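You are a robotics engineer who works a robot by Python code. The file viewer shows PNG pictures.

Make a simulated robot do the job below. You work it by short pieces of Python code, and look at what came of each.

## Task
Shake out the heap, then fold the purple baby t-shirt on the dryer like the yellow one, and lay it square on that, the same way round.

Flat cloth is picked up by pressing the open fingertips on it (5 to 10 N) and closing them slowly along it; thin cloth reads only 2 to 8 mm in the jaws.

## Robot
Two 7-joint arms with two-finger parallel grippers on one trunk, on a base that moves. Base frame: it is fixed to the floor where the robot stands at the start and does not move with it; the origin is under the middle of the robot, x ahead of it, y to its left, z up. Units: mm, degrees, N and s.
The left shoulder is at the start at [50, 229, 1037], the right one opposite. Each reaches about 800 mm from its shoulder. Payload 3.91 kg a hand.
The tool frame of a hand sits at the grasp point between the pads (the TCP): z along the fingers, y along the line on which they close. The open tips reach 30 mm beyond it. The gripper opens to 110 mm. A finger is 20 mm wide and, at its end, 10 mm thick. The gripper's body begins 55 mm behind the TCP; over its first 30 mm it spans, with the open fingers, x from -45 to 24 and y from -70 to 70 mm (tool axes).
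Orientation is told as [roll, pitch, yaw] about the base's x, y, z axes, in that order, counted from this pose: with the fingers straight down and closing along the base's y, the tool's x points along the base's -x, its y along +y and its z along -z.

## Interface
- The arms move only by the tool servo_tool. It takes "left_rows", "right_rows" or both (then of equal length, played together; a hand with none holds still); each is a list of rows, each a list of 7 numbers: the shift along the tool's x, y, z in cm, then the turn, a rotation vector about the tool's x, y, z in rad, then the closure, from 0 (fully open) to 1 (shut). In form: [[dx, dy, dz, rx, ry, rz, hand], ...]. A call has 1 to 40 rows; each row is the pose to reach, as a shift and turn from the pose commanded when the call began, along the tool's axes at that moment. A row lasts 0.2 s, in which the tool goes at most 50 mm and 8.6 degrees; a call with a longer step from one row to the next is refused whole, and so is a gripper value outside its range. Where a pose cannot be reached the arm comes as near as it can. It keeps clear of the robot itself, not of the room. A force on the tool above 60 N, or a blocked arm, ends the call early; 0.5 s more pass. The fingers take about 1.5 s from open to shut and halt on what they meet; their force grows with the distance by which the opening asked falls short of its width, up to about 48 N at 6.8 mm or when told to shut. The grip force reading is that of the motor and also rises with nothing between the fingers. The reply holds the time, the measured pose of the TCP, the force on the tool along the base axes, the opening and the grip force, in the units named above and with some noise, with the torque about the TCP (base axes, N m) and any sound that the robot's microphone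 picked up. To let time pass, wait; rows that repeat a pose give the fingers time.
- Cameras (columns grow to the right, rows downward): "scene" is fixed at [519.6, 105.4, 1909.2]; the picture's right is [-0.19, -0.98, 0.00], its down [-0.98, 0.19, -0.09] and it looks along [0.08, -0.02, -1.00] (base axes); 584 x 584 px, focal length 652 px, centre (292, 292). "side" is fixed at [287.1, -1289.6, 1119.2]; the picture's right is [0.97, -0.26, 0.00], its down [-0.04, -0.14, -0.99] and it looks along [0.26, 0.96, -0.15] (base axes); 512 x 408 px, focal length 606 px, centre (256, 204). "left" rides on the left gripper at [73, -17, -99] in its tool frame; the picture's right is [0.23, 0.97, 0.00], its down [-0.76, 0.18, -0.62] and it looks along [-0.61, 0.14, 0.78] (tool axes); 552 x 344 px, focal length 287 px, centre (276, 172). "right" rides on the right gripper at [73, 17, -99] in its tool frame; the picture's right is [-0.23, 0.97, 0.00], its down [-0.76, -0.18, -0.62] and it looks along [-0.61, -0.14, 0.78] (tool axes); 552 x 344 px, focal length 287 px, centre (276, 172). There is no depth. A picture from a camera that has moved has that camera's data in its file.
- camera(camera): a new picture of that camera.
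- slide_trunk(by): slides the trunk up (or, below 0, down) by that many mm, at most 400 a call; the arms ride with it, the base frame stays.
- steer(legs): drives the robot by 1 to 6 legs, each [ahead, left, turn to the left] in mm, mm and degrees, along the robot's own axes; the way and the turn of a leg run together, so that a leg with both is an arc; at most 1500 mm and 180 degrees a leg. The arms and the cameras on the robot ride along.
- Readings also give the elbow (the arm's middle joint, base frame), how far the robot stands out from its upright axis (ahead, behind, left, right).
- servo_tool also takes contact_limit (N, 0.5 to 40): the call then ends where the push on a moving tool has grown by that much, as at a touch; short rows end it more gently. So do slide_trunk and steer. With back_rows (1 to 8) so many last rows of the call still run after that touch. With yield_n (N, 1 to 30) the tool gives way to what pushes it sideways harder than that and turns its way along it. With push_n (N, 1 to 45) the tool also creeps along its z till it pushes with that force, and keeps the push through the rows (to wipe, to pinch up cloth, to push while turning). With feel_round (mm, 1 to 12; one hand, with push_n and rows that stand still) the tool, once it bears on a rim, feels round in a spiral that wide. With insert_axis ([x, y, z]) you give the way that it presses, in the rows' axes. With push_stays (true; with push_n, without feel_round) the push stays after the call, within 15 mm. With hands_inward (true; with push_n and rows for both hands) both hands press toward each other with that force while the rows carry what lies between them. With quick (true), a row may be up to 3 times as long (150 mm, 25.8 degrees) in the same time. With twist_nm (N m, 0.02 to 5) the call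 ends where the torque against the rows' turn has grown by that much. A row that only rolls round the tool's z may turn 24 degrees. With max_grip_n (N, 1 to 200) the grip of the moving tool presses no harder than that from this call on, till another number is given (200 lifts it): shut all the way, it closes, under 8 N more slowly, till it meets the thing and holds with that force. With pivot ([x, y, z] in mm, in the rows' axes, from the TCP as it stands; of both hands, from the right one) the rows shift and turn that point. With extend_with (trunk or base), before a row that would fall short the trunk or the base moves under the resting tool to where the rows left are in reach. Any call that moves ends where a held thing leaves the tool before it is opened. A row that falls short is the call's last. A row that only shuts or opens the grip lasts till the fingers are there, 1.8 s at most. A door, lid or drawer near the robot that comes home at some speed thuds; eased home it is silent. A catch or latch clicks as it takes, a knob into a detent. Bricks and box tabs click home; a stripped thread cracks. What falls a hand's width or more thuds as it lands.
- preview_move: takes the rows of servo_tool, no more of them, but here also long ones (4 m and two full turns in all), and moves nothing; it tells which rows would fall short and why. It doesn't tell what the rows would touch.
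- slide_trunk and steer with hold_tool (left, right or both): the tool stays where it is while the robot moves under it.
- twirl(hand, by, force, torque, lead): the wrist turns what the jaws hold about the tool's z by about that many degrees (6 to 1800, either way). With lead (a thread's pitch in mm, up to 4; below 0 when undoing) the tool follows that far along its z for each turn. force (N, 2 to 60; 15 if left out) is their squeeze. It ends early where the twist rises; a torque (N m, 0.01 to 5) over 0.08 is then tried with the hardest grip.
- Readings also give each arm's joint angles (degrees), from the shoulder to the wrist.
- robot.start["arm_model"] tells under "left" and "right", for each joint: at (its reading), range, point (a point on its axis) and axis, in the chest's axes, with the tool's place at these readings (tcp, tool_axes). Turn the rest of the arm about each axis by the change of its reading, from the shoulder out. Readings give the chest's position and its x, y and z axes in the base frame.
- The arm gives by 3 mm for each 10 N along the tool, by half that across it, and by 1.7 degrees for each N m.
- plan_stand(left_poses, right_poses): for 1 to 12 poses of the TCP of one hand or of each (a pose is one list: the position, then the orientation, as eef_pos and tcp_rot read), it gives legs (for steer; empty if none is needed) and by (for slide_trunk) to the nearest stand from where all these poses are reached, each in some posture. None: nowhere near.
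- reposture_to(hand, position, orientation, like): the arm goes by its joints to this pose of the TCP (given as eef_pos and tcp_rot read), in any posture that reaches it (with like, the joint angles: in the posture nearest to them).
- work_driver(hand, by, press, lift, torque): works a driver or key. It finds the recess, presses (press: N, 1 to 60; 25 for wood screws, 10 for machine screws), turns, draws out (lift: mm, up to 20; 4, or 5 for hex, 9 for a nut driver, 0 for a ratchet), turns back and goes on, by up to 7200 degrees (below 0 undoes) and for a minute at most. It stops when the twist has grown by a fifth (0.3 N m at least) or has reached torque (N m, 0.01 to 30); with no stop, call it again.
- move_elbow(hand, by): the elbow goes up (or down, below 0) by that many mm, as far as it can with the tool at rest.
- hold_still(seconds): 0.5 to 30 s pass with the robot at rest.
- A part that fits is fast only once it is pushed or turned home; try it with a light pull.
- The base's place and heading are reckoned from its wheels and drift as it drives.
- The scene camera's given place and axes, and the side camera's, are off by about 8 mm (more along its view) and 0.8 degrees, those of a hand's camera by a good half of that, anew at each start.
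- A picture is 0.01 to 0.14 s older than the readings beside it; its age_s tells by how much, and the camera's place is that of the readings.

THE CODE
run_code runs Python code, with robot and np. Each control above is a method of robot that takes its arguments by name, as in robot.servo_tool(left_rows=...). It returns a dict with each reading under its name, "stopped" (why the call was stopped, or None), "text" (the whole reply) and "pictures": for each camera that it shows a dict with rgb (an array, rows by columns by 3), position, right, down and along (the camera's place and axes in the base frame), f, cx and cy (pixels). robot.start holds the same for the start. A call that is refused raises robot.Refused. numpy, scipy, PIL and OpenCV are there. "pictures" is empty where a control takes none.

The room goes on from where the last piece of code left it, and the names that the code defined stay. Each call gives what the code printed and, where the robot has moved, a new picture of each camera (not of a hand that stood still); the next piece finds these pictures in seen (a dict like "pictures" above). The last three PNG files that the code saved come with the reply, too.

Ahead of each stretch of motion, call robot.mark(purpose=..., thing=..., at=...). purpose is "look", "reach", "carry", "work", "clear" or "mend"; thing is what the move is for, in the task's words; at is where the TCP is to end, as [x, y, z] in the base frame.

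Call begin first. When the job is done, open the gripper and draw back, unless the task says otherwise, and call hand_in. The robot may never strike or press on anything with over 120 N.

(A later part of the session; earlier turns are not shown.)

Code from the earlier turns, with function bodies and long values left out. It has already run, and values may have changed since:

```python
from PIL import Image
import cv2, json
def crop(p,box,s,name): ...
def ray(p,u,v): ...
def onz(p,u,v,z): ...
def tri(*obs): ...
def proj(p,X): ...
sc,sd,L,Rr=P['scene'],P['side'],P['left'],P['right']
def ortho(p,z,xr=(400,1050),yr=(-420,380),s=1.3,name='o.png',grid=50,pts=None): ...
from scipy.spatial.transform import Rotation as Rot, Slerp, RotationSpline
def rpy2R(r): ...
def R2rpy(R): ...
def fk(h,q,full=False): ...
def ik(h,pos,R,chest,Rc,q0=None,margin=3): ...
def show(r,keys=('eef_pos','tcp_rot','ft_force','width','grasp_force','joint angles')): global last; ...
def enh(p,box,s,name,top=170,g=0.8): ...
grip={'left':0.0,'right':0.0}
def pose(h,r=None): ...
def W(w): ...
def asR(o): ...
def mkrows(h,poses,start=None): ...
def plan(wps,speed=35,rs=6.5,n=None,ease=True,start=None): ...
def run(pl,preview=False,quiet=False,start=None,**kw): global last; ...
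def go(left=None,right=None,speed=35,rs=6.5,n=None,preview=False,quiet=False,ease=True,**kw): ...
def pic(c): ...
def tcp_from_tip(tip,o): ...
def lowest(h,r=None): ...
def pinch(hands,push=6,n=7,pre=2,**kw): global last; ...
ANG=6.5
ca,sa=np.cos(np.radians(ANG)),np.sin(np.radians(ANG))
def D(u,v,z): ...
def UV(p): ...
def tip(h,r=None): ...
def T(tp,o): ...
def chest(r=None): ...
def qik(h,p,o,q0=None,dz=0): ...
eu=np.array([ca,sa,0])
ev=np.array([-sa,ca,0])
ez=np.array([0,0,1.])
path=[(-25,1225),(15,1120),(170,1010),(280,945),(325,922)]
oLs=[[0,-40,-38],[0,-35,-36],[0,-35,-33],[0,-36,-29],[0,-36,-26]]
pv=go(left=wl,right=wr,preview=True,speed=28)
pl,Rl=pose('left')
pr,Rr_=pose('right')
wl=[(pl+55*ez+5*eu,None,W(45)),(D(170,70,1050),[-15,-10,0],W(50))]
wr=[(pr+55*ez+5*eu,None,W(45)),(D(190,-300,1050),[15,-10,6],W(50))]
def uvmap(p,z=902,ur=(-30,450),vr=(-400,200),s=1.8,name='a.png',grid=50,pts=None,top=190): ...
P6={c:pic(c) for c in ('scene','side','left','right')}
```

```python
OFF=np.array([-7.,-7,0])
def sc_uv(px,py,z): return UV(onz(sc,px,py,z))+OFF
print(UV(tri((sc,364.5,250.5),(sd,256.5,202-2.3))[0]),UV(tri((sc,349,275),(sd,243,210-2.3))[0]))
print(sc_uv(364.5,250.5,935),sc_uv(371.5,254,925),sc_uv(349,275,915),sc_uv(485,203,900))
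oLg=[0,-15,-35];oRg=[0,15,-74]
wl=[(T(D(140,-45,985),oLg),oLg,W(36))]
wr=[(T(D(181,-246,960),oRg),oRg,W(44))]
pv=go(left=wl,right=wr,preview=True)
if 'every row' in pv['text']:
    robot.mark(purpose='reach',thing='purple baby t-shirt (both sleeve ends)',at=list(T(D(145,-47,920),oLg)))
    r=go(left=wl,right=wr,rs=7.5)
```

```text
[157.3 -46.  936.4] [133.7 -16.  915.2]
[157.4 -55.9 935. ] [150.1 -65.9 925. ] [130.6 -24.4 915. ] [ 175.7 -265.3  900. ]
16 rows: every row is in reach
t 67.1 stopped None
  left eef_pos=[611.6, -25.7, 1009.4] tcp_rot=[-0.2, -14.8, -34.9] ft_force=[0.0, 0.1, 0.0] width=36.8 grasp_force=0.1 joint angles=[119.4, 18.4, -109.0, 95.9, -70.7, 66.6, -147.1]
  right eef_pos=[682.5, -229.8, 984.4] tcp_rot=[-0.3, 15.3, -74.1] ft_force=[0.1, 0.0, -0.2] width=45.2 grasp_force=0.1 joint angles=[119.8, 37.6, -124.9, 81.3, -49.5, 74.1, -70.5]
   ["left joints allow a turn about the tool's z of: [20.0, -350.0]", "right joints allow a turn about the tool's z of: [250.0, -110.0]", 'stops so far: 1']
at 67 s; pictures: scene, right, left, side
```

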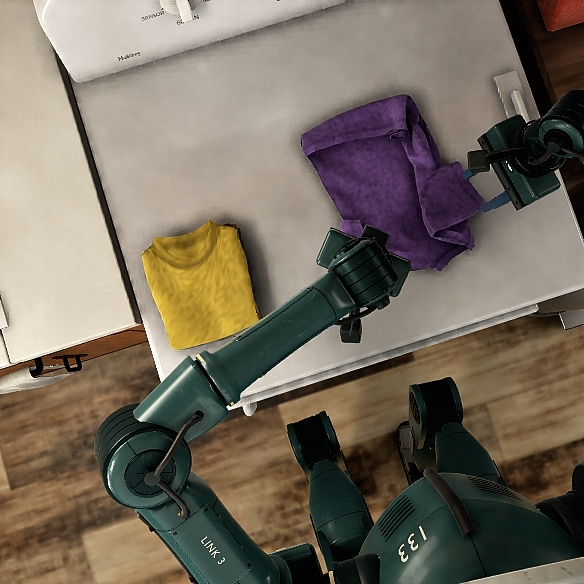

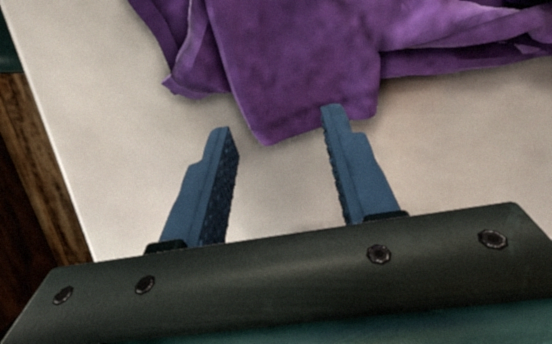

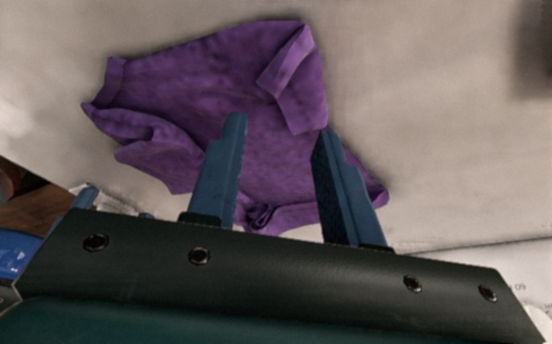

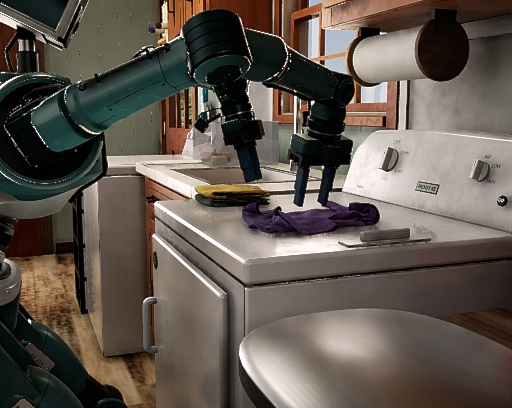

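```python
P7=dict(seen);l7=P7['left'];r7=P7['right']
enh(l7,(220,0,360,150),7,'a.png',150)
uvmap(r7,z=903,ur=(100,300),vr=(-320,-140),s=4,name='b.png',grid=20)
print('R corner',UV(onz(r7,264,145,902)),UV(onz(r7,374,117,902)))
for a,b in (((256,83),(371.5,254)),((277,98),(364.5,250.5)),((305,24),(349,275)),((294,134),(360,220.5))):
    X,e=tri((l7,*a),(sc,*b));print(UV(X),e)
print(UV(tri((l7,294,134),(P6['left'],169.5,52))[0]))
```

```text
R corner [ 167.1 -269.3  902. ] [ 243.5 -252.1  902. ]
[154.2 -67.1 913.2] [7.5, 7.5]
[162.8 -55.7 925.2] [5.9, 5.9]
[138.6 -24.8 890.7] [4.7, 4.7]
[211.4 -66.1 911.9] [6.2, 6.2]
[199.9 -66.7 921.5]
at 67 s; pictures: a.png, b.png
```

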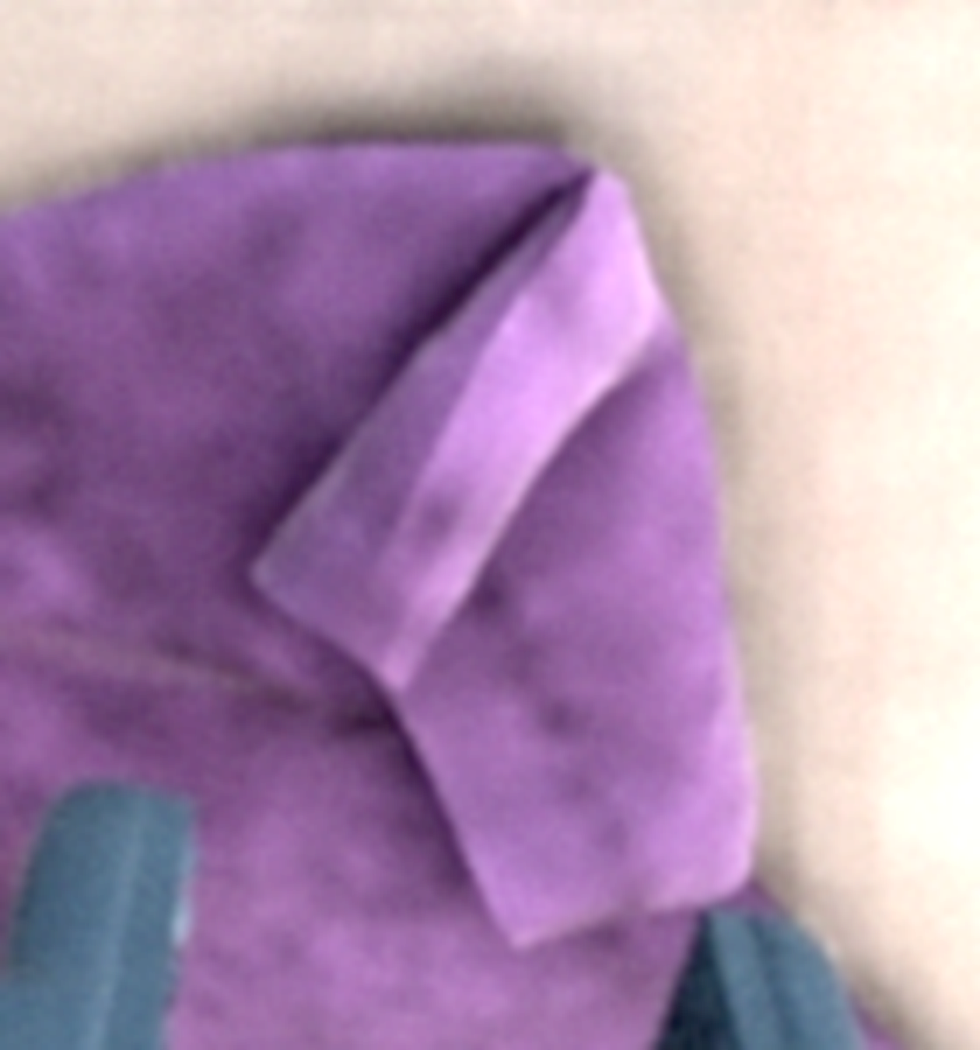

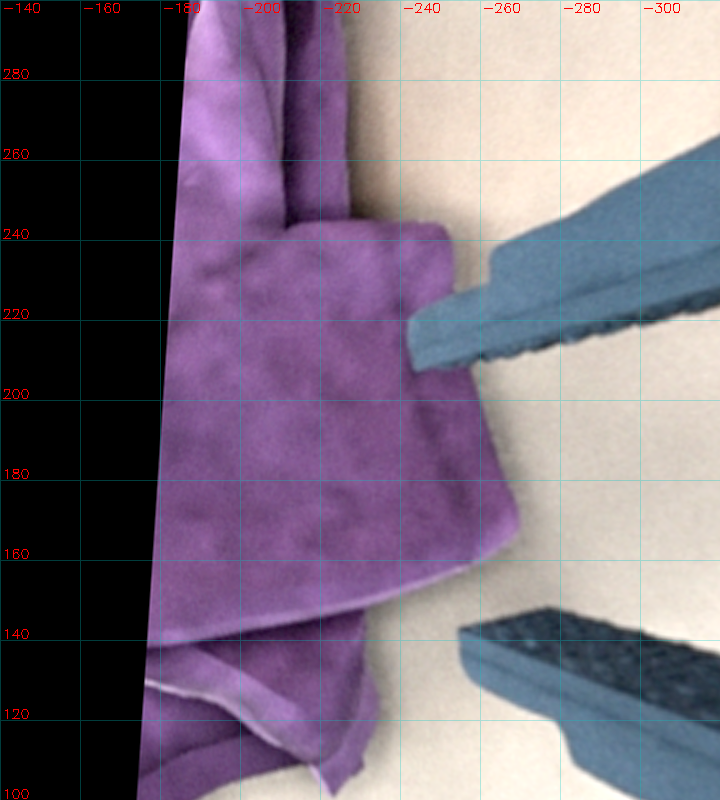

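```python
print(UV(onz(l7,277,98,935)),UV(onz(l7,256,83,921)),UV(onz(l7,305,24,915)))
def lowT(c,o,zlow,w=40):
    """TCP pose so that the lowest fingertip edge is at height zlow with the pinch (25 mm point) over uv c"""
    R=asR(o);p=D(c[0],c[1],0)-25*R[:,2]
    lo=min((R@np.array([sx*10,sy*(w/2+t),30]))[2] for sx in(-1,1) for sy in (-1,1) for t in (0,8))
    p[2]=zlow-lo;return p
ZT=898
robot.mark(purpose='reach',thing='purple baby t-shirt (both sleeve ends)',at=list(lowT((141,-47),oLg,910)))
r=go(left=[(lowT((141,-47),oLg,910,36),oLg)],right=[(lowT((168,-247),oRg,910,44),oRg)],speed=20,quiet=True)
r=go(right=[(lowT((168,-247),oRg,890,44),oRg)],speed=3,ease=False,contact_limit=3)
print(lowest('left'),lowest('right'))
enh(pic('left'),(150,40,450,240),3,'a.png',150)
```

```text
[154.  -56.9 935. ] [145.8 -69.9 921. ] [127.2 -24.7 915. ]
t 70.0 stopped stopped in row 5 (right hand): the force on the tool changed by as much as was asked; the commanded pose now lies on the row's line, as far along as the tool got
  left eef_pos=[613.4, -26.3, 941.0] tcp_rot=[0.0, -15.2, -35.0] ft_force=[-0.2, 0.0, 0.0] width=36.8 grasp_force=0.1 joint angles=[114.4, 17.1, -114.5, 98.3, -77.7, 58.7, -143.2]
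  right eef_pos=[669.8, -233.0, 932.6] tcp_rot=[0.3, 15.0, -73.8] ft_force=[0.7, -0.2, 1.4] width=45.2 grasp_force=0.1 joint angles=[114.5, 41.1, -123.7, 87.2, -56.0, 68.3, -68.0]
   ["right joints allow a turn about the tool's z of: [250.0, -110.0]", 'stops so far: 1', "stopped in row 5 (right hand): the force on the tool changed by as much as was asked; the commanded pose now lies on the row's line, as far along as the tool got"]
909.427613379422 900.8796708681471
at 70 s; pictures: scene, right, left, side, a.png
```

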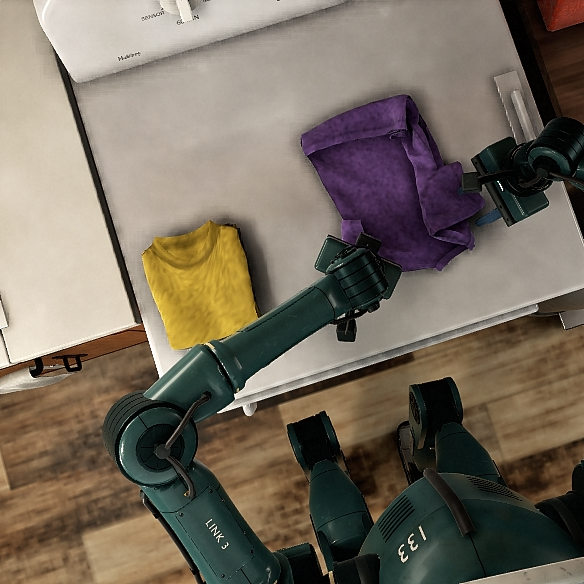

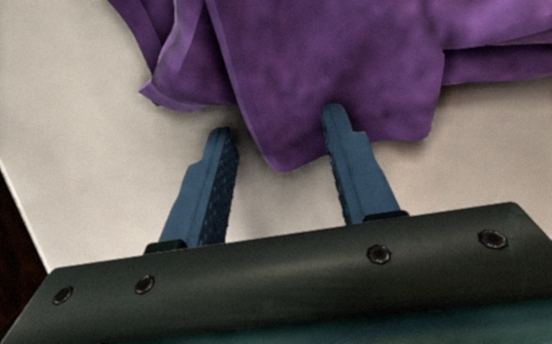

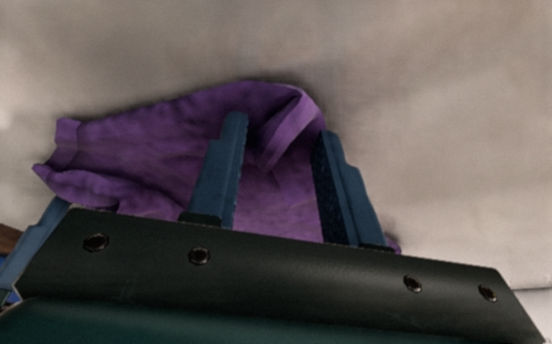

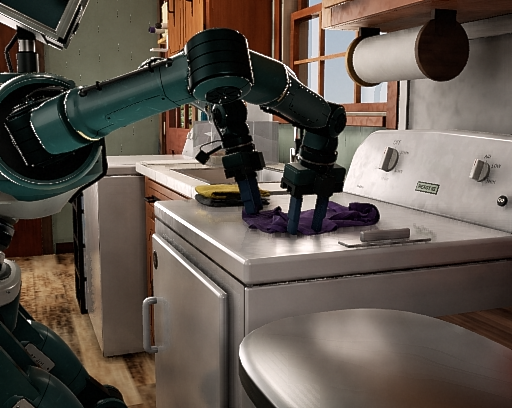

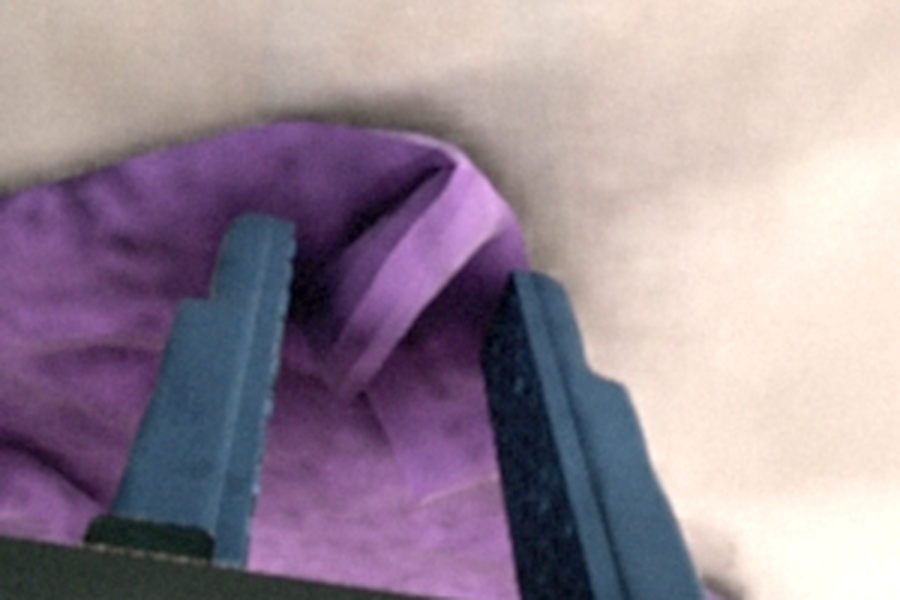

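```python
def closeboth(dz,n=7):
    PL={}
    for h,d in dz.items():
        p,R=pose(h);g0=grip[h]
        PL[h]=[(p-d*ez,R,g0)]+[(p-d*ez,R,g0+(1-g0)*(i+1)/n) for i in range(n)]
        PL[h][-1]=(p-d*ez,R,1.0)
    return run(PL)
robot.mark(purpose='work',thing='purple baby t-shirt (pinch both sleeve ends)',at=list(pose('right')[0]))
r=closeboth({'left':0,'right':1.8})
enh(pic('left'),(150,40,450,240),3,'a.png',150)
enh(pic('right'),(150,40,450,240),3,'b.png',150)
```

```text
t 77.7 stopped None
  left eef_pos=[613.7, -26.2, 940.9] tcp_rot=[0.0, -15.4, -35.0] ft_force=[0.0, 0.1, -0.1] width=2.4 grasp_force=48.2 joint angles=[114.3, 17.1, -114.5, 98.3, -77.9, 58.6, -143.2]
  right eef_pos=[670.4, -232.3, 932.3] tcp_rot=[0.2, 14.8, -73.9] ft_force=[0.6, -0.3, 4.4] width=3.0 grasp_force=48.0 joint angles=[114.3, 40.8, -123.7, 86.9, -56.0, 68.5, -67.9]
   ["left joints allow a turn about the tool's z of: [30.0, -340.0]", "right joints allow a turn about the tool's z of: [250.0, -110.0]", 'stops so far: 1']
at 78 s; pictures: scene, right, left, side, a.png, b.png
```

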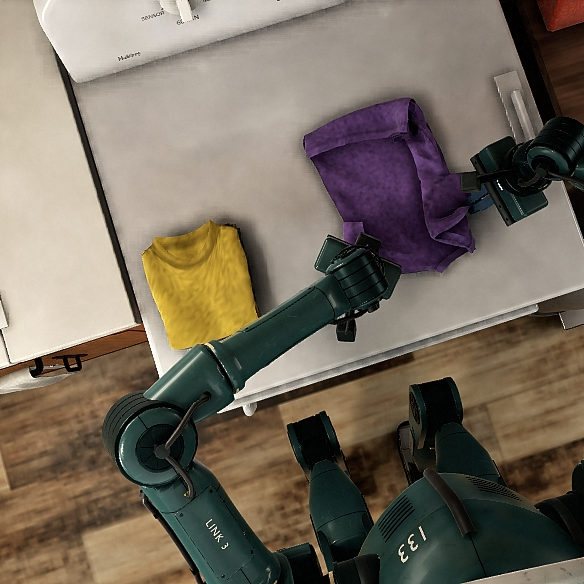

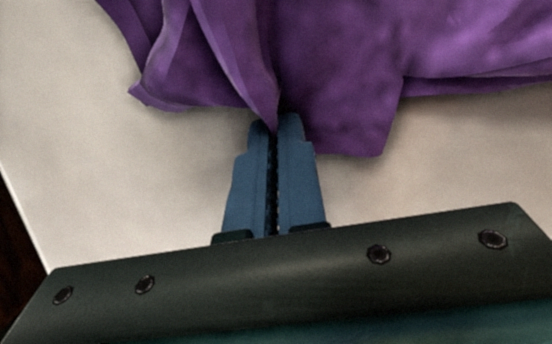

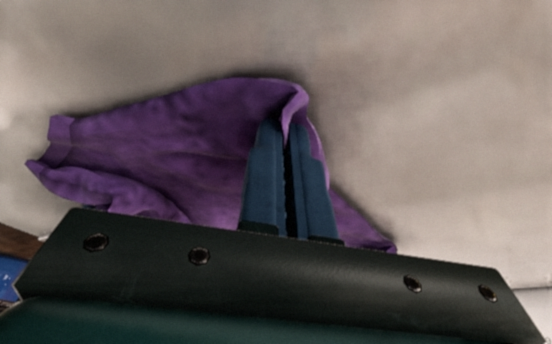

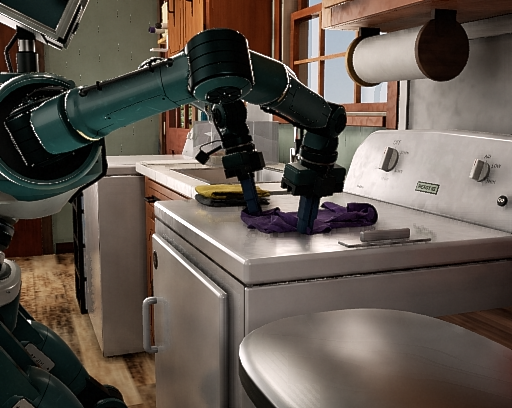

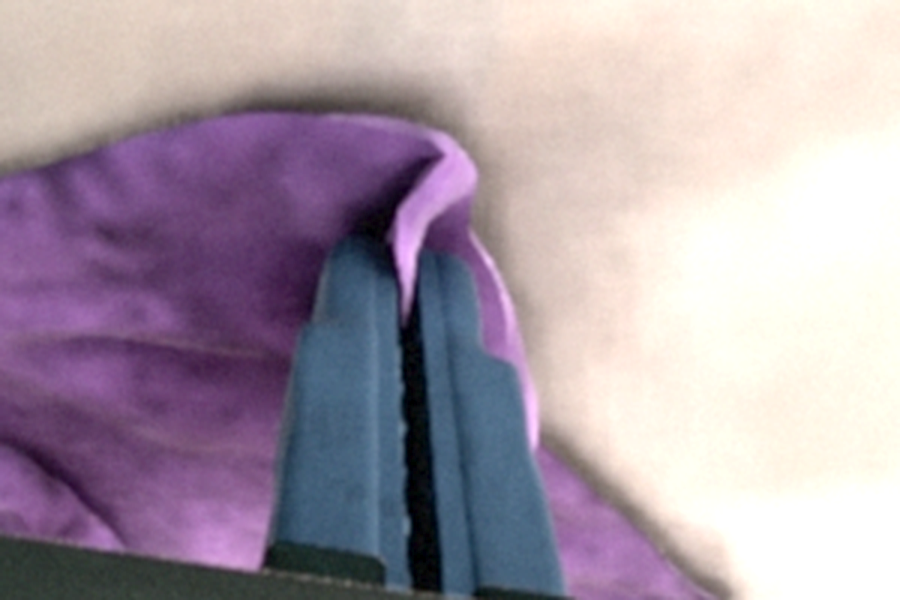

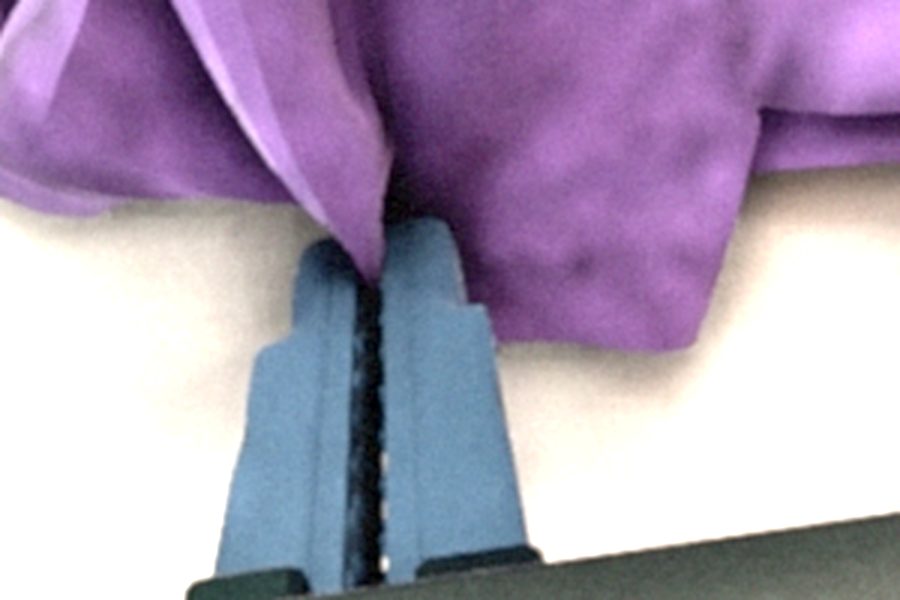

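```python
def O(yaw,fwd=0,side=0):
    """yaw relative to the dryer; fwd: fingers point away from the robot; side: fingers point to the left"""
    return Rot.from_rotvec(-np.radians(fwd)*ev).as_matrix()@Rot.from_rotvec(np.radians(side)*eu).as_matrix()@rpy2R([0,0,yaw+ANG])
for dz in (0,130):
  print('dz',dz)
  for u,z,f in ((200,1120+dz,15),(390,1215,40),(390,1215,30),(250,1050,15),(50,915,0)):
    oL=O(90,f,-15);oR=O(-90,f,15)
    print(u,z,f,qik('left',T(D(u,85,z),oL),oL,[120,30,-110,80,-60,70,-40],dz),qik('right',T(D(u,-300,z),oR),oR,None,dz))
```

```text
dz 0
200 1120 15 (array([ 129.,   34., -108.,   83.,  -60.,   78.,  -44.]), np.float64(0.0)) (array([ 134.,   44., -118.,   78.,  -55.,   81.,  -65.]), np.float64(0.0))
390 1215 40 (array([ 121.,    8., -107.,   25.,  -63.,   70.,  -76.]), np.float64(0.0)) (array([ 119.,   13., -113.,   12.,  -50.,   74.,  -97.]), np.float64(7.4))
390 1215 30 (array([ 120.,    2., -114.,   12.,  -52.,   79.,  -81.]), np.float64(21.0)) (array([ 119.,   12., -112.,   12.,  -53.,   79.,  -94.]), np.float64(33.1))
250 1050 15 (array([ 121.,   31., -111.,   77.,  -63.,   71.,  -48.]), np.float64(0.0)) (array([ 124.,   40., -120.,   71.,  -56.,   73.,  -70.]), np.float64(0.0))
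50 915 0 (array([ 120.,   47., -119.,  122.,  -70.,   60.,  -23.]), np.float64(0.0)) (array([ 126.,   66., -128.,  117.,  -68.,   71.,  -50.]), np.float64(0.0))
dz 130
200 1250 15 (array([ 129.,   34., -108.,   83.,  -60.,   78.,  -44.]), np.float64(0.0)) (array([ 134.,   44., -118.,   78.,  -55.,   81.,  -65.]), np.float64(0.0))
390 1215 40 (array([ 115.,   22., -112.,   56.,  -73.,   52.,  -60.]), np.float64(0.0)) (array([ 115.,   29., -115.,   47.,  -58.,   54.,  -85.]), np.float64(0.0))
390 1215 30 (array([ 112.,   14., -109.,   38.,  -64.,   66.,  -70.]), np.float64(0.0)) (array([ 110.,   16., -115.,   18.,  -50.,   73.,  -95.]), np.float64(0.0))
250 1050 15 (array([ 110.,   33., -117.,   85.,  -72.,   56.,  -44.]), np.float64(0.0)) (array([ 113.,   43., -124.,   79.,  -61.,   57.,  -69.]), np.float64(0.0))
50 915 0 (array([ 102.,   43., -126.,  118.,  -90.,   47.,  -18.]), np.float64(0.0)) (array([ 111.,   61., -136.,  113.,  -78.,   50.,  -51.]), np.float64(0.0))
at 78 s; pictures: none, as the robot has not moved
```

```python
l1=O(-15,10,-10);l2=O(40,10,-12);l3=O(90,15,-15);r1_=O(-84,3,15);r3=O(-90,15,15)
wl=[(T(D(150,-20,965),l1),l1),(T(D(180,30,1040),l2),l2),(T(D(210,60,1120),l3),l3)]
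wr=[(T(D(172,-255,960),r1_),r1_),(T(D(190,-268,1040),O(-87,8,15)),O(-87,8,15)),(T(D(210,-275,1120),r3),r3)]
pv=go(left=wl,right=wr,preview=True,rs=7.5)
if 'every row' in pv['text']:
    robot.mark(purpose='work',thing='purple baby t-shirt (lift and spread it by the sleeves)',at=list(wl[-1][0]+130*ez))
    r=go(left=wl,right=wr,rs=7.5)
    if not r['stopped']:
        r=robot.slide_trunk(by=130);show(r)
    enh(pic('side'),(220,0,400,240),4,'a.png',130,0.7)
```

```text
21 rows: every row is in reach
t 82.3 stopped None
  left eef_pos=[668.1, 88.2, 1143.5] tcp_rot=[-15.6, 14.3, 92.4] ft_force=[-0.1, -0.1, -0.4] width=2.4 grasp_force=48.1 joint angles=[136.3, 26.4, -120.9, 79.6, -48.9, 71.2, -47.9]
  right eef_pos=[707.3, -257.7, 1141.4] tcp_rot=[15.1, 14.5, -79.8] ft_force=[0.6, -0.3, 0.0] width=3.0 grasp_force=47.4 joint angles=[132.0, 41.1, -116.3, 76.1, -54.8, 80.8, -63.0]
   ["left joints allow a turn about the tool's z of: [130.0, -230.0]", "right joints allow a turn about the tool's z of: [240.0, -110.0]", 'stops so far: 1']
t 84.5 stopped None
  left eef_pos=[668.8, 88.6, 1272.1] tcp_rot=[-15.5, 14.3, 92.3] ft_force=[-0.1, 0.2, -0.4] width=2.4 grasp_force=47.8 joint angles=[136.4, 26.3, -121.3, 79.7, -48.6, 70.9, -48.2]
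  right eef_pos=[707.6, -257.4, 1269.4] tcp_rot=[15.0, 14.5, -79.8] ft_force=[-0.1, -0.3, 0.1] width=3.0 grasp_force=48.4 joint angles=[132.5, 40.9, -117.6, 76.4, -54.1, 79.9, -63.3]
   ['stops so far: 1']
at 85 s; pictures: scene, right, left, side, a.png
```

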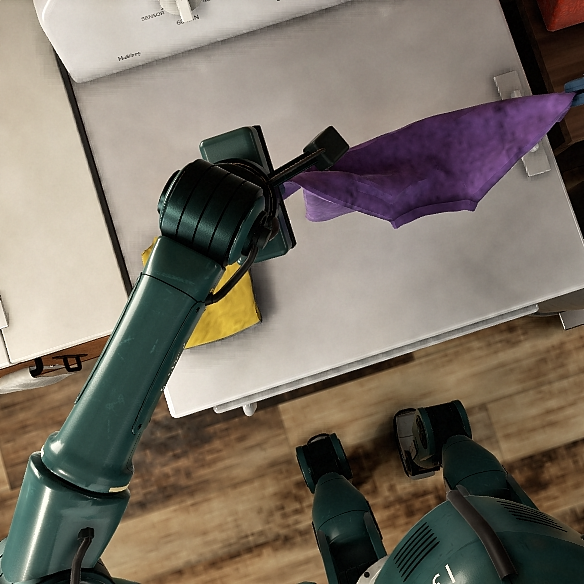

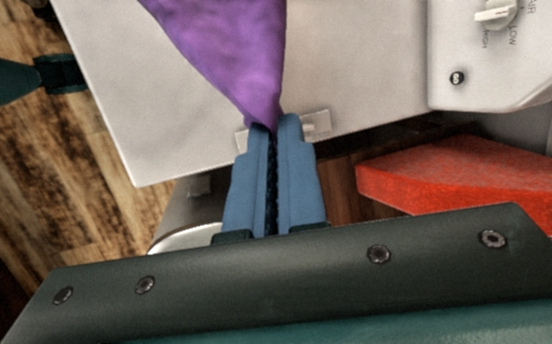

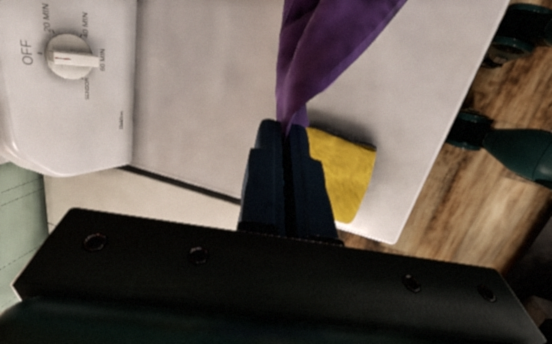

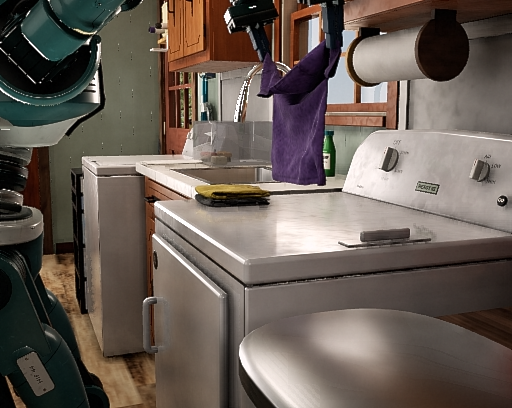

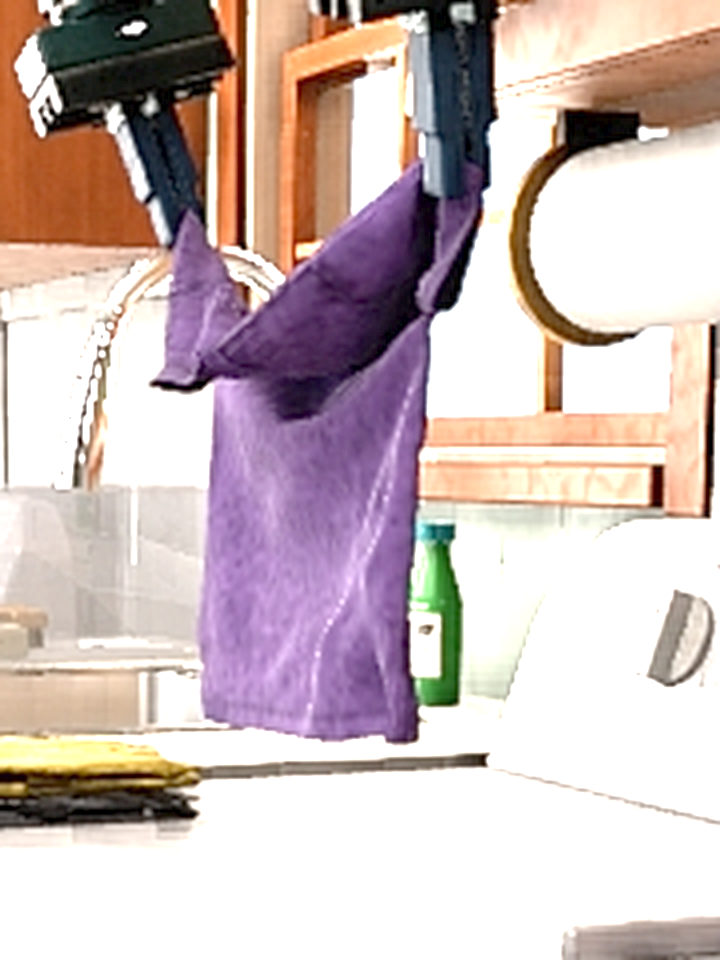

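```python
l4_=O(90,40,-15);r4_=O(-90,40,15)
wl=[(T(D(385,76,1200),l4_),l4_)];wr=[(T(D(385,-292,1200),r4_),r4_)]
pv=go(left=wl,right=wr,preview=True,speed=28)
if 'every row' in pv['text']:
    robot.mark(purpose='carry',thing='purple baby t-shirt (lay it out flat)',at=list(T(D(60,80,915),O(90,0,-15))))
    r=go(left=wl,right=wr,speed=28)
    enh(pic('side'),(260,0,460,240),4,'a.png',130,0.7)
```

```text
8 rows: every row is in reach
t 87.7 stopped None
  left eef_pos=[829.7, 124.6, 1219.3] tcp_rot=[-40.9, 11.7, 86.9] ft_force=[-0.1, -0.3, -0.3] width=2.4 grasp_force=47.6 joint angles=[120.3, 20.0, -124.4, 60.3, -63.2, 44.8, -59.1]
  right eef_pos=[874.5, -253.7, 1220.8] tcp_rot=[41.4, 11.6, -73.6] ft_force=[0.0, -0.2, 0.0] width=2.8 grasp_force=47.8 joint angles=[113.9, 31.1, -113.8, 52.5, -61.6, 51.7, -81.2]
   ["left joints allow a turn about the tool's z of: [110.0, -240.0]", "right joints allow a turn about the tool's z of: [260.0, -90.0]", 'stops so far: 1']
at 88 s; pictures: scene, right, left, side, a.png
```

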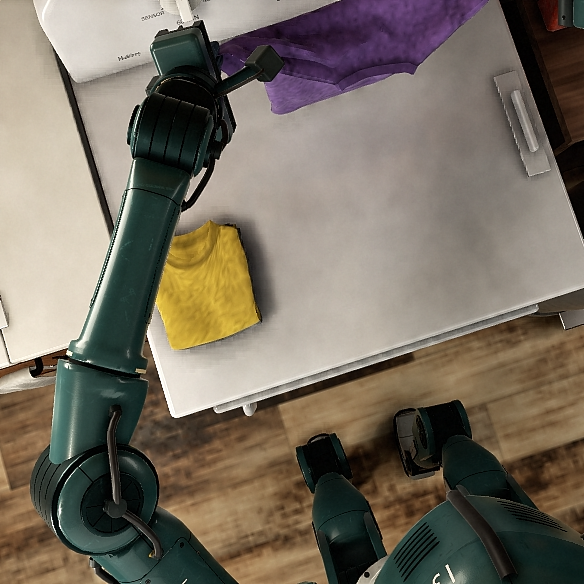

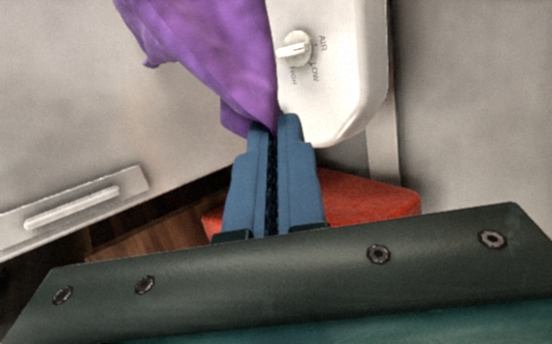

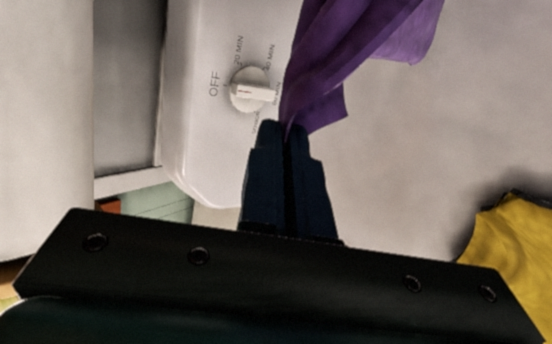

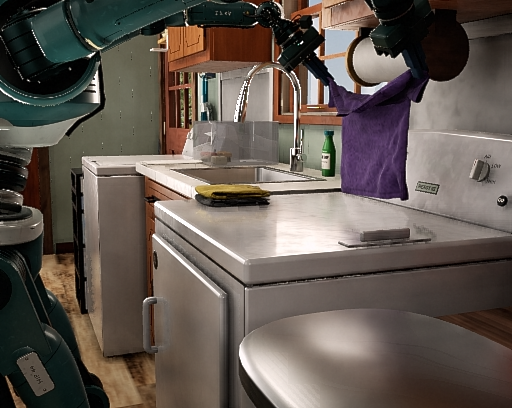

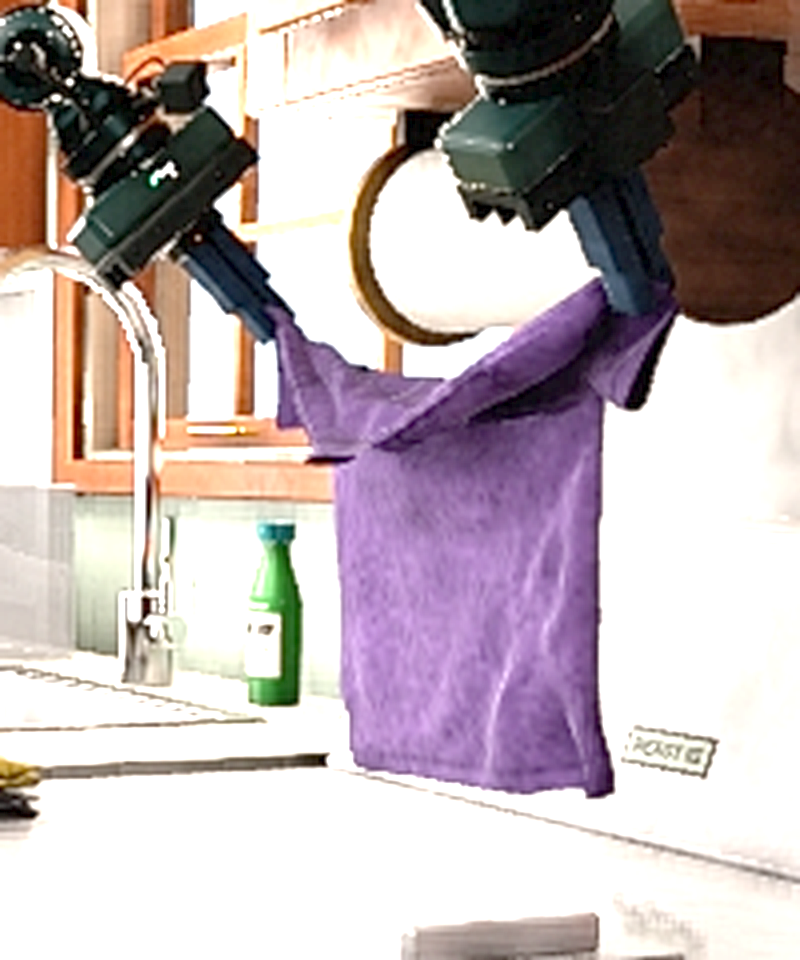

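```python
path=[(360,1140,36),(280,1085,25),(170,1025,12),(95,990,3)]
wl=[(T(D(u,80,z),O(90,f,-15)),O(90,f,-15)) for u,z,f in path]
wr=[(T(D(u,-298,z),O(-90,f,15)),O(-90,f,15)) for u,z,f in path]
pv=go(left=wl,right=wr,preview=True,speed=25)
if 'every row' in pv['text']:
    r=go(left=wl,right=wr,speed=25)
    enh(pic('side'),(170,130,400,250),4.5,'a.png',130,0.7)
    uvmap(pic('scene'),name='b.png')
```

```text
18 rows: every row is in reach
t 93.7 stopped None
  left eef_pos=[556.4, 96.8, 1014.2] tcp_rot=[-3.0, 14.7, 96.0] ft_force=[0.2, -0.1, -0.1] width=2.4 grasp_force=48.4 joint angles=[114.2, 40.9, -125.2, 113.7, -75.8, 51.5, -25.6]
  right eef_pos=[599.9, -293.1, 1014.3] tcp_rot=[2.9, 14.7, -82.7] ft_force=[0.4, 0.4, 0.0] width=2.8 grasp_force=48.0 joint angles=[112.7, 61.6, -123.7, 108.9, -73.7, 62.5, -52.8]
   ["left joints allow a turn about the tool's z of: [150.0, -210.0]", "right joints allow a turn about the tool's z of: [230.0, -120.0]", 'stops so far: 1']
at 94 s; pictures: scene, right, left, side, a.png, b.png
```

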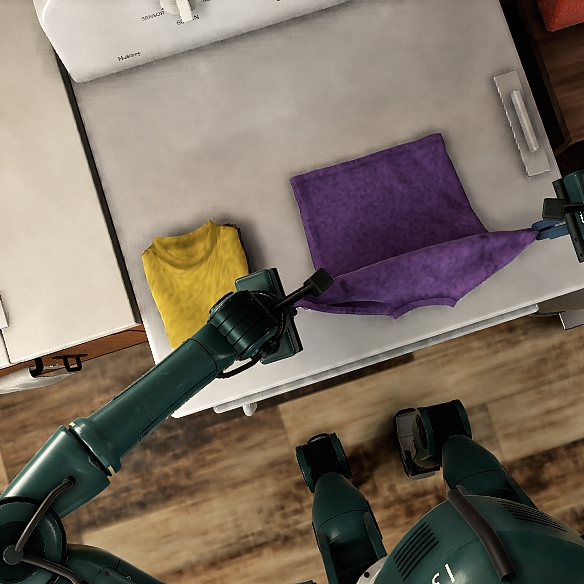

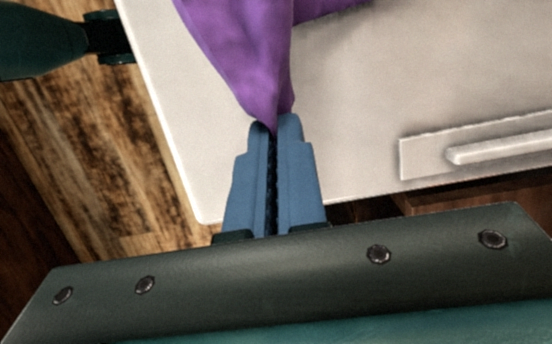

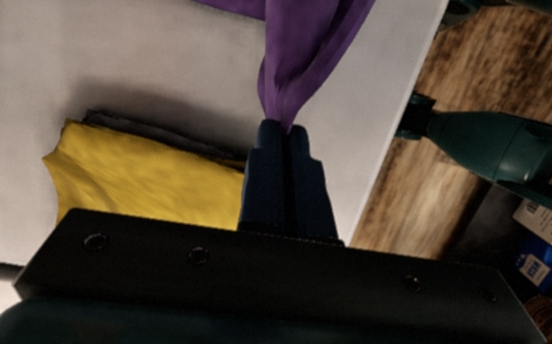

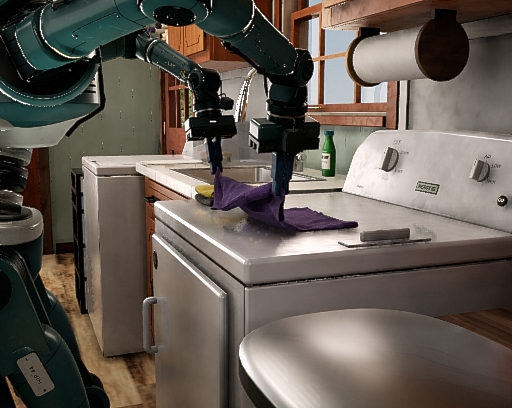

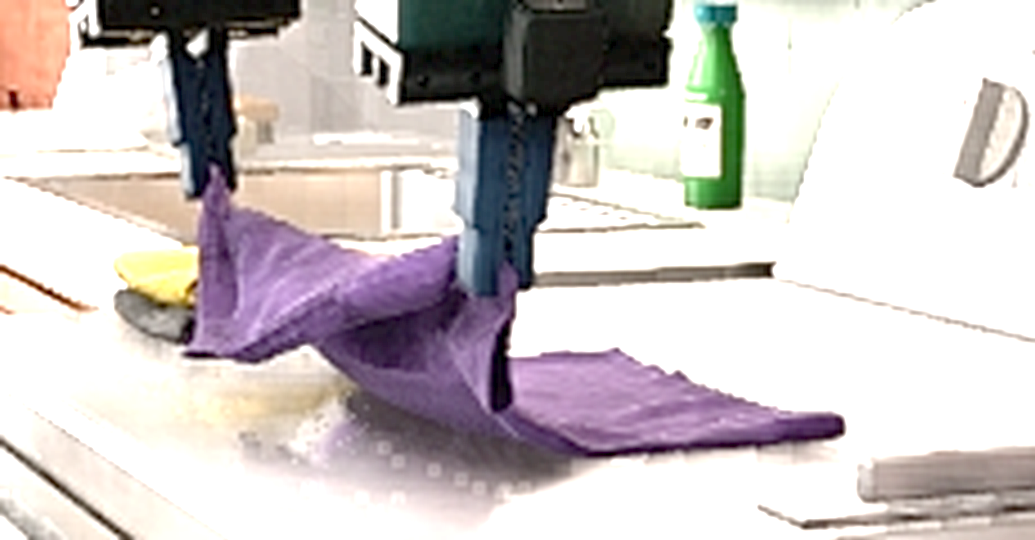

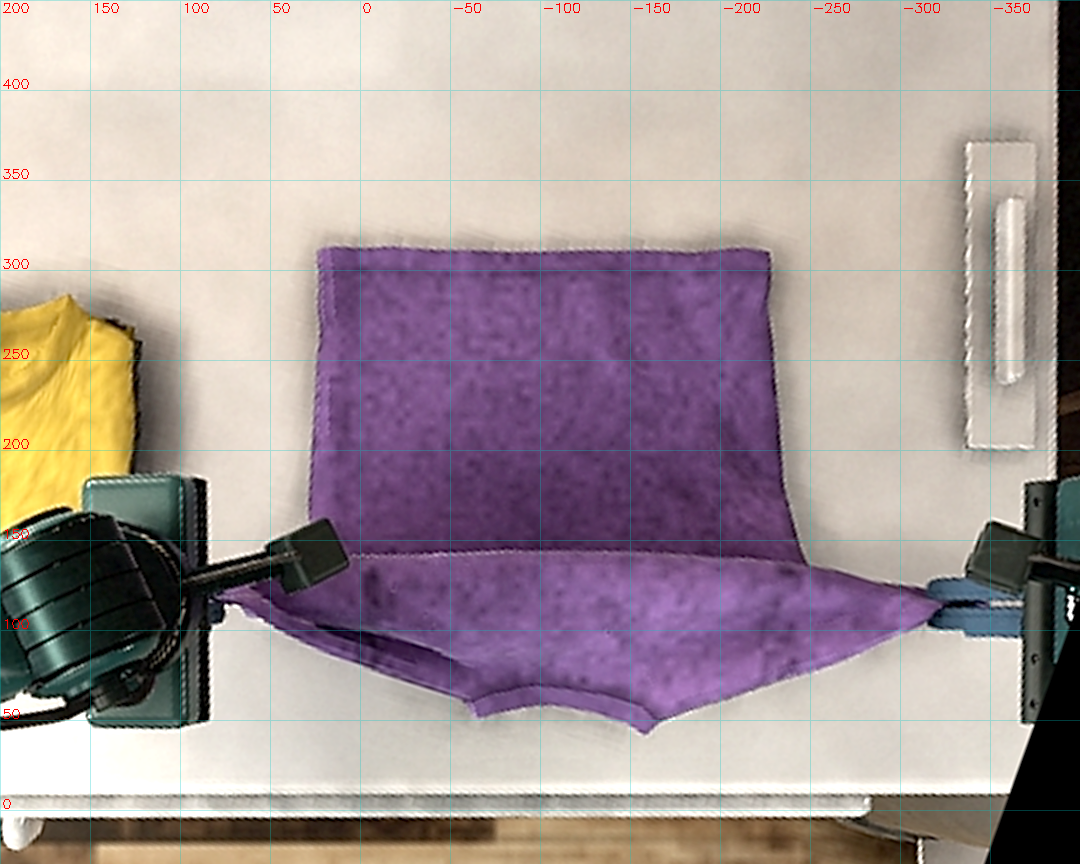

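```python
path=[(68,958,0),(60,914,0)]
wl=[(T(D(u,80,z),O(90,f,-15)),O(90,f,-15)) for u,z,f in path]
wr=[(T(D(u,-300,z),O(-90,f,15)),O(-90,f,15)) for u,z,f in path]
pv=go(left=wl,right=wr,preview=True,speed=15)
if 'every row' in pv['text']:
    r=go(left=wl,right=wr,speed=15)
    enh(pic('side'),(170,130,400,250),4.5,'a.png',130,0.7)
    uvmap(pic('scene'),name='b.png',ur=(-60,400))
```

```text
7 rows: every row is in reach
t 96.2 stopped None
  left eef_pos=[523.1, 92.6, 938.4] tcp_rot=[-0.1, 14.9, 96.3] ft_force=[0.1, -0.1, 0.4] width=2.4 grasp_force=48.4 joint angles=[103.8, 40.8, -127.3, 115.9, -87.2, 46.0, -19.4]
  right eef_pos=[567.5, -297.2, 938.9] tcp_rot=[0.1, 15.3, -83.4] ft_force=[0.2, -0.4, 0.1] width=2.8 grasp_force=48.1 joint angles=[102.2, 63.4, -124.9, 111.2, -80.6, 55.4, -51.4]
   ["left joints allow a turn about the tool's z of: [150.0, -190.0]", "right joints allow a turn about the tool's z of: [220.0, -120.0]", 'stops so far: 1']
at 96 s; pictures: scene, right, left, side, a.png, b.png
```

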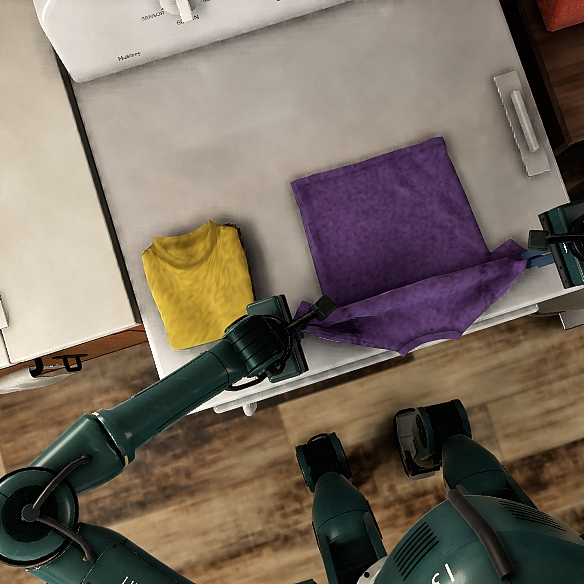

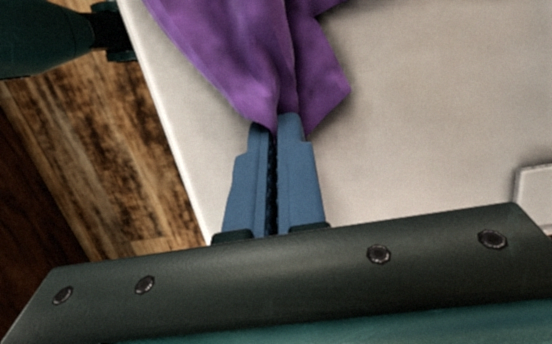

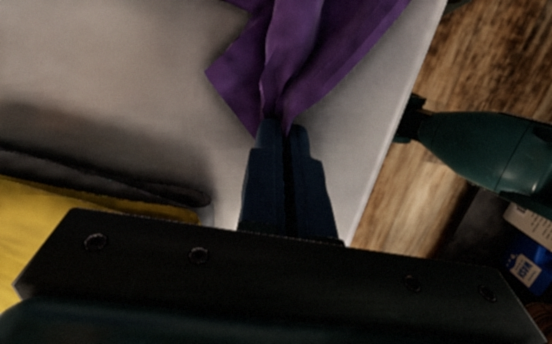

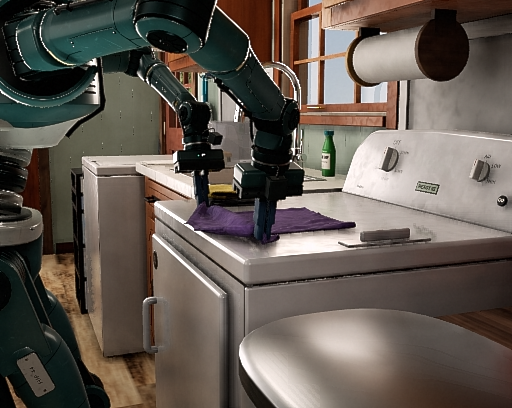

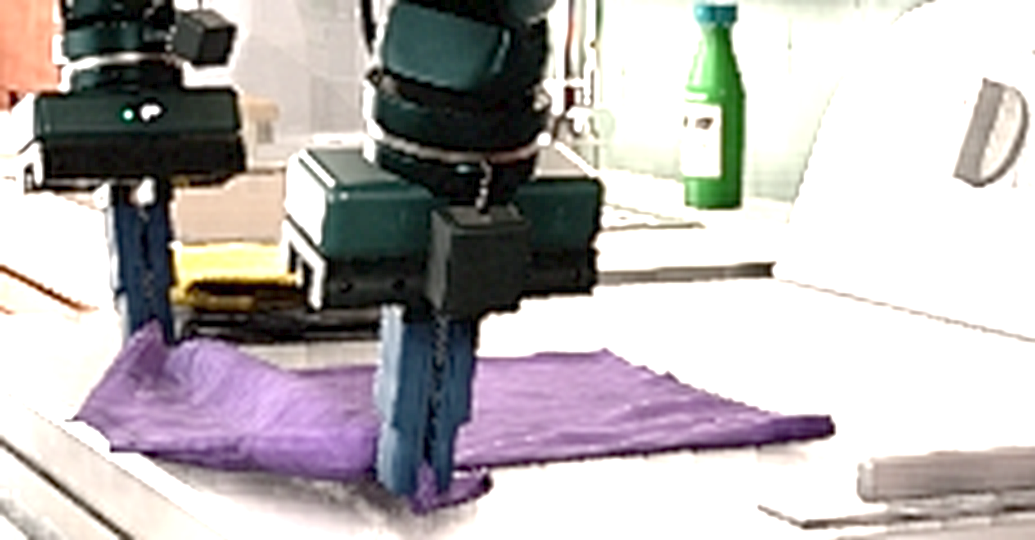

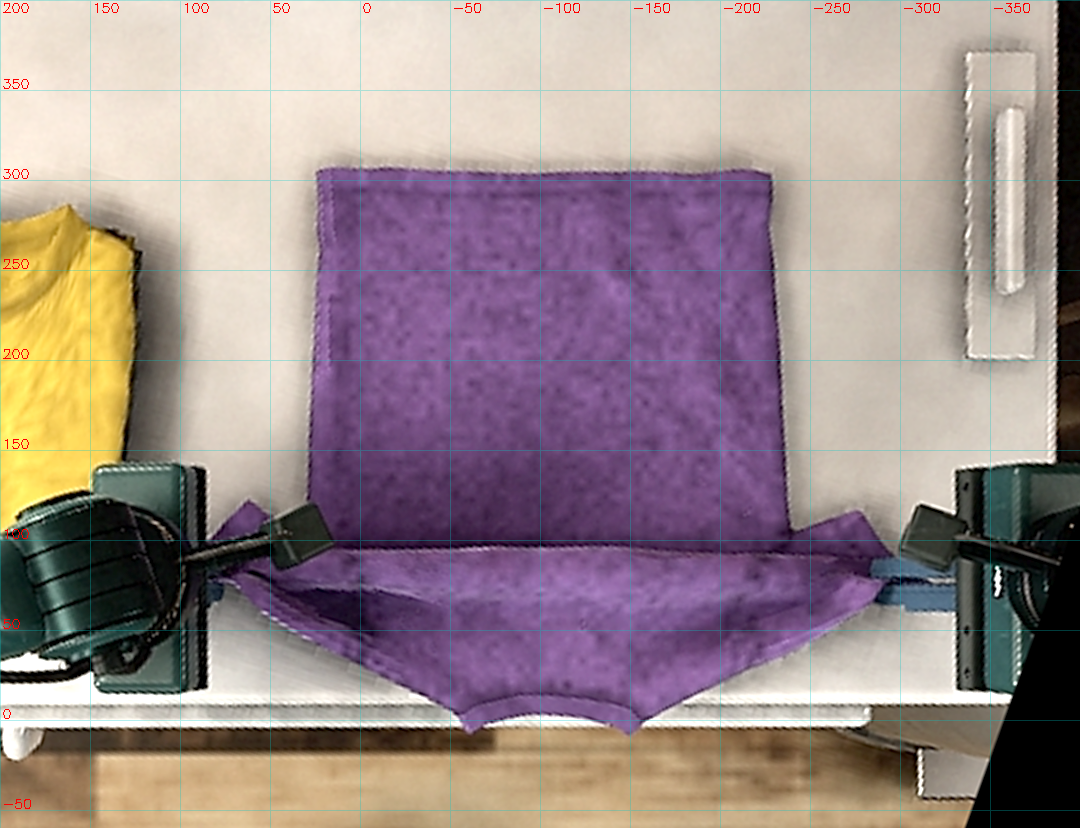

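```python
robot.mark(purpose='clear',thing='purple baby t-shirt',at=list(T(D(110,100,1010),O(50,10,-15))))
a=O(90,20,-15);b=O(-90,20,15)
r=go(left=[(T(D(50,80,916),a),a,1.0),(T(D(48,81,920),a),a,W(34))],right=[(T(D(50,-300,916),b),b,1.0),(T(D(48,-301,920),b),b,W(34))],n=6,quiet=True)
wl=[(T(D(40,90,960),a),a,W(40)),(T(D(120,110,1030),O(55,12,-15)),O(55,12,-15),W(44))]
wr=[(T(D(40,-310,960),b),b,W(40)),(T(D(90,-320,1030),O(-60,12,15)),O(-60,12,15),W(44))]
r=go(left=wl,right=wr,speed=28)
enh(pic('side'),(170,150,400,260),4.5,'a.png',130,0.7)
uvmap(pic('scene'),name='b.png',ur=(-60,400));
```

```text
t 100.1 stopped None
  left eef_pos=[574.2, 127.7, 1054.4] tcp_rot=[-18.5, 5.0, 59.0] ft_force=[-0.2, -0.2, 0.1] width=44.4 grasp_force=0.0 joint angles=[115.6, 49.4, -119.6, 116.6, -83.7, 55.6, -61.6]
  right eef_pos=[593.7, -315.4, 1054.4] tcp_rot=[18.0, 6.3, -51.0] ft_force=[0.4, -0.4, 0.1] width=44.2 grasp_force=0.1 joint angles=[110.5, 72.8, -112.3, 116.5, -82.2, 66.3, -81.8]
   ["left joints allow a turn about the tool's z of: [110.0, -240.0]", "right joints allow a turn about the tool's z of: [250.0, -90.0]", 'stops so far: 1']
at 100 s; pictures: scene, right, left, side, a.png, b.png
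```

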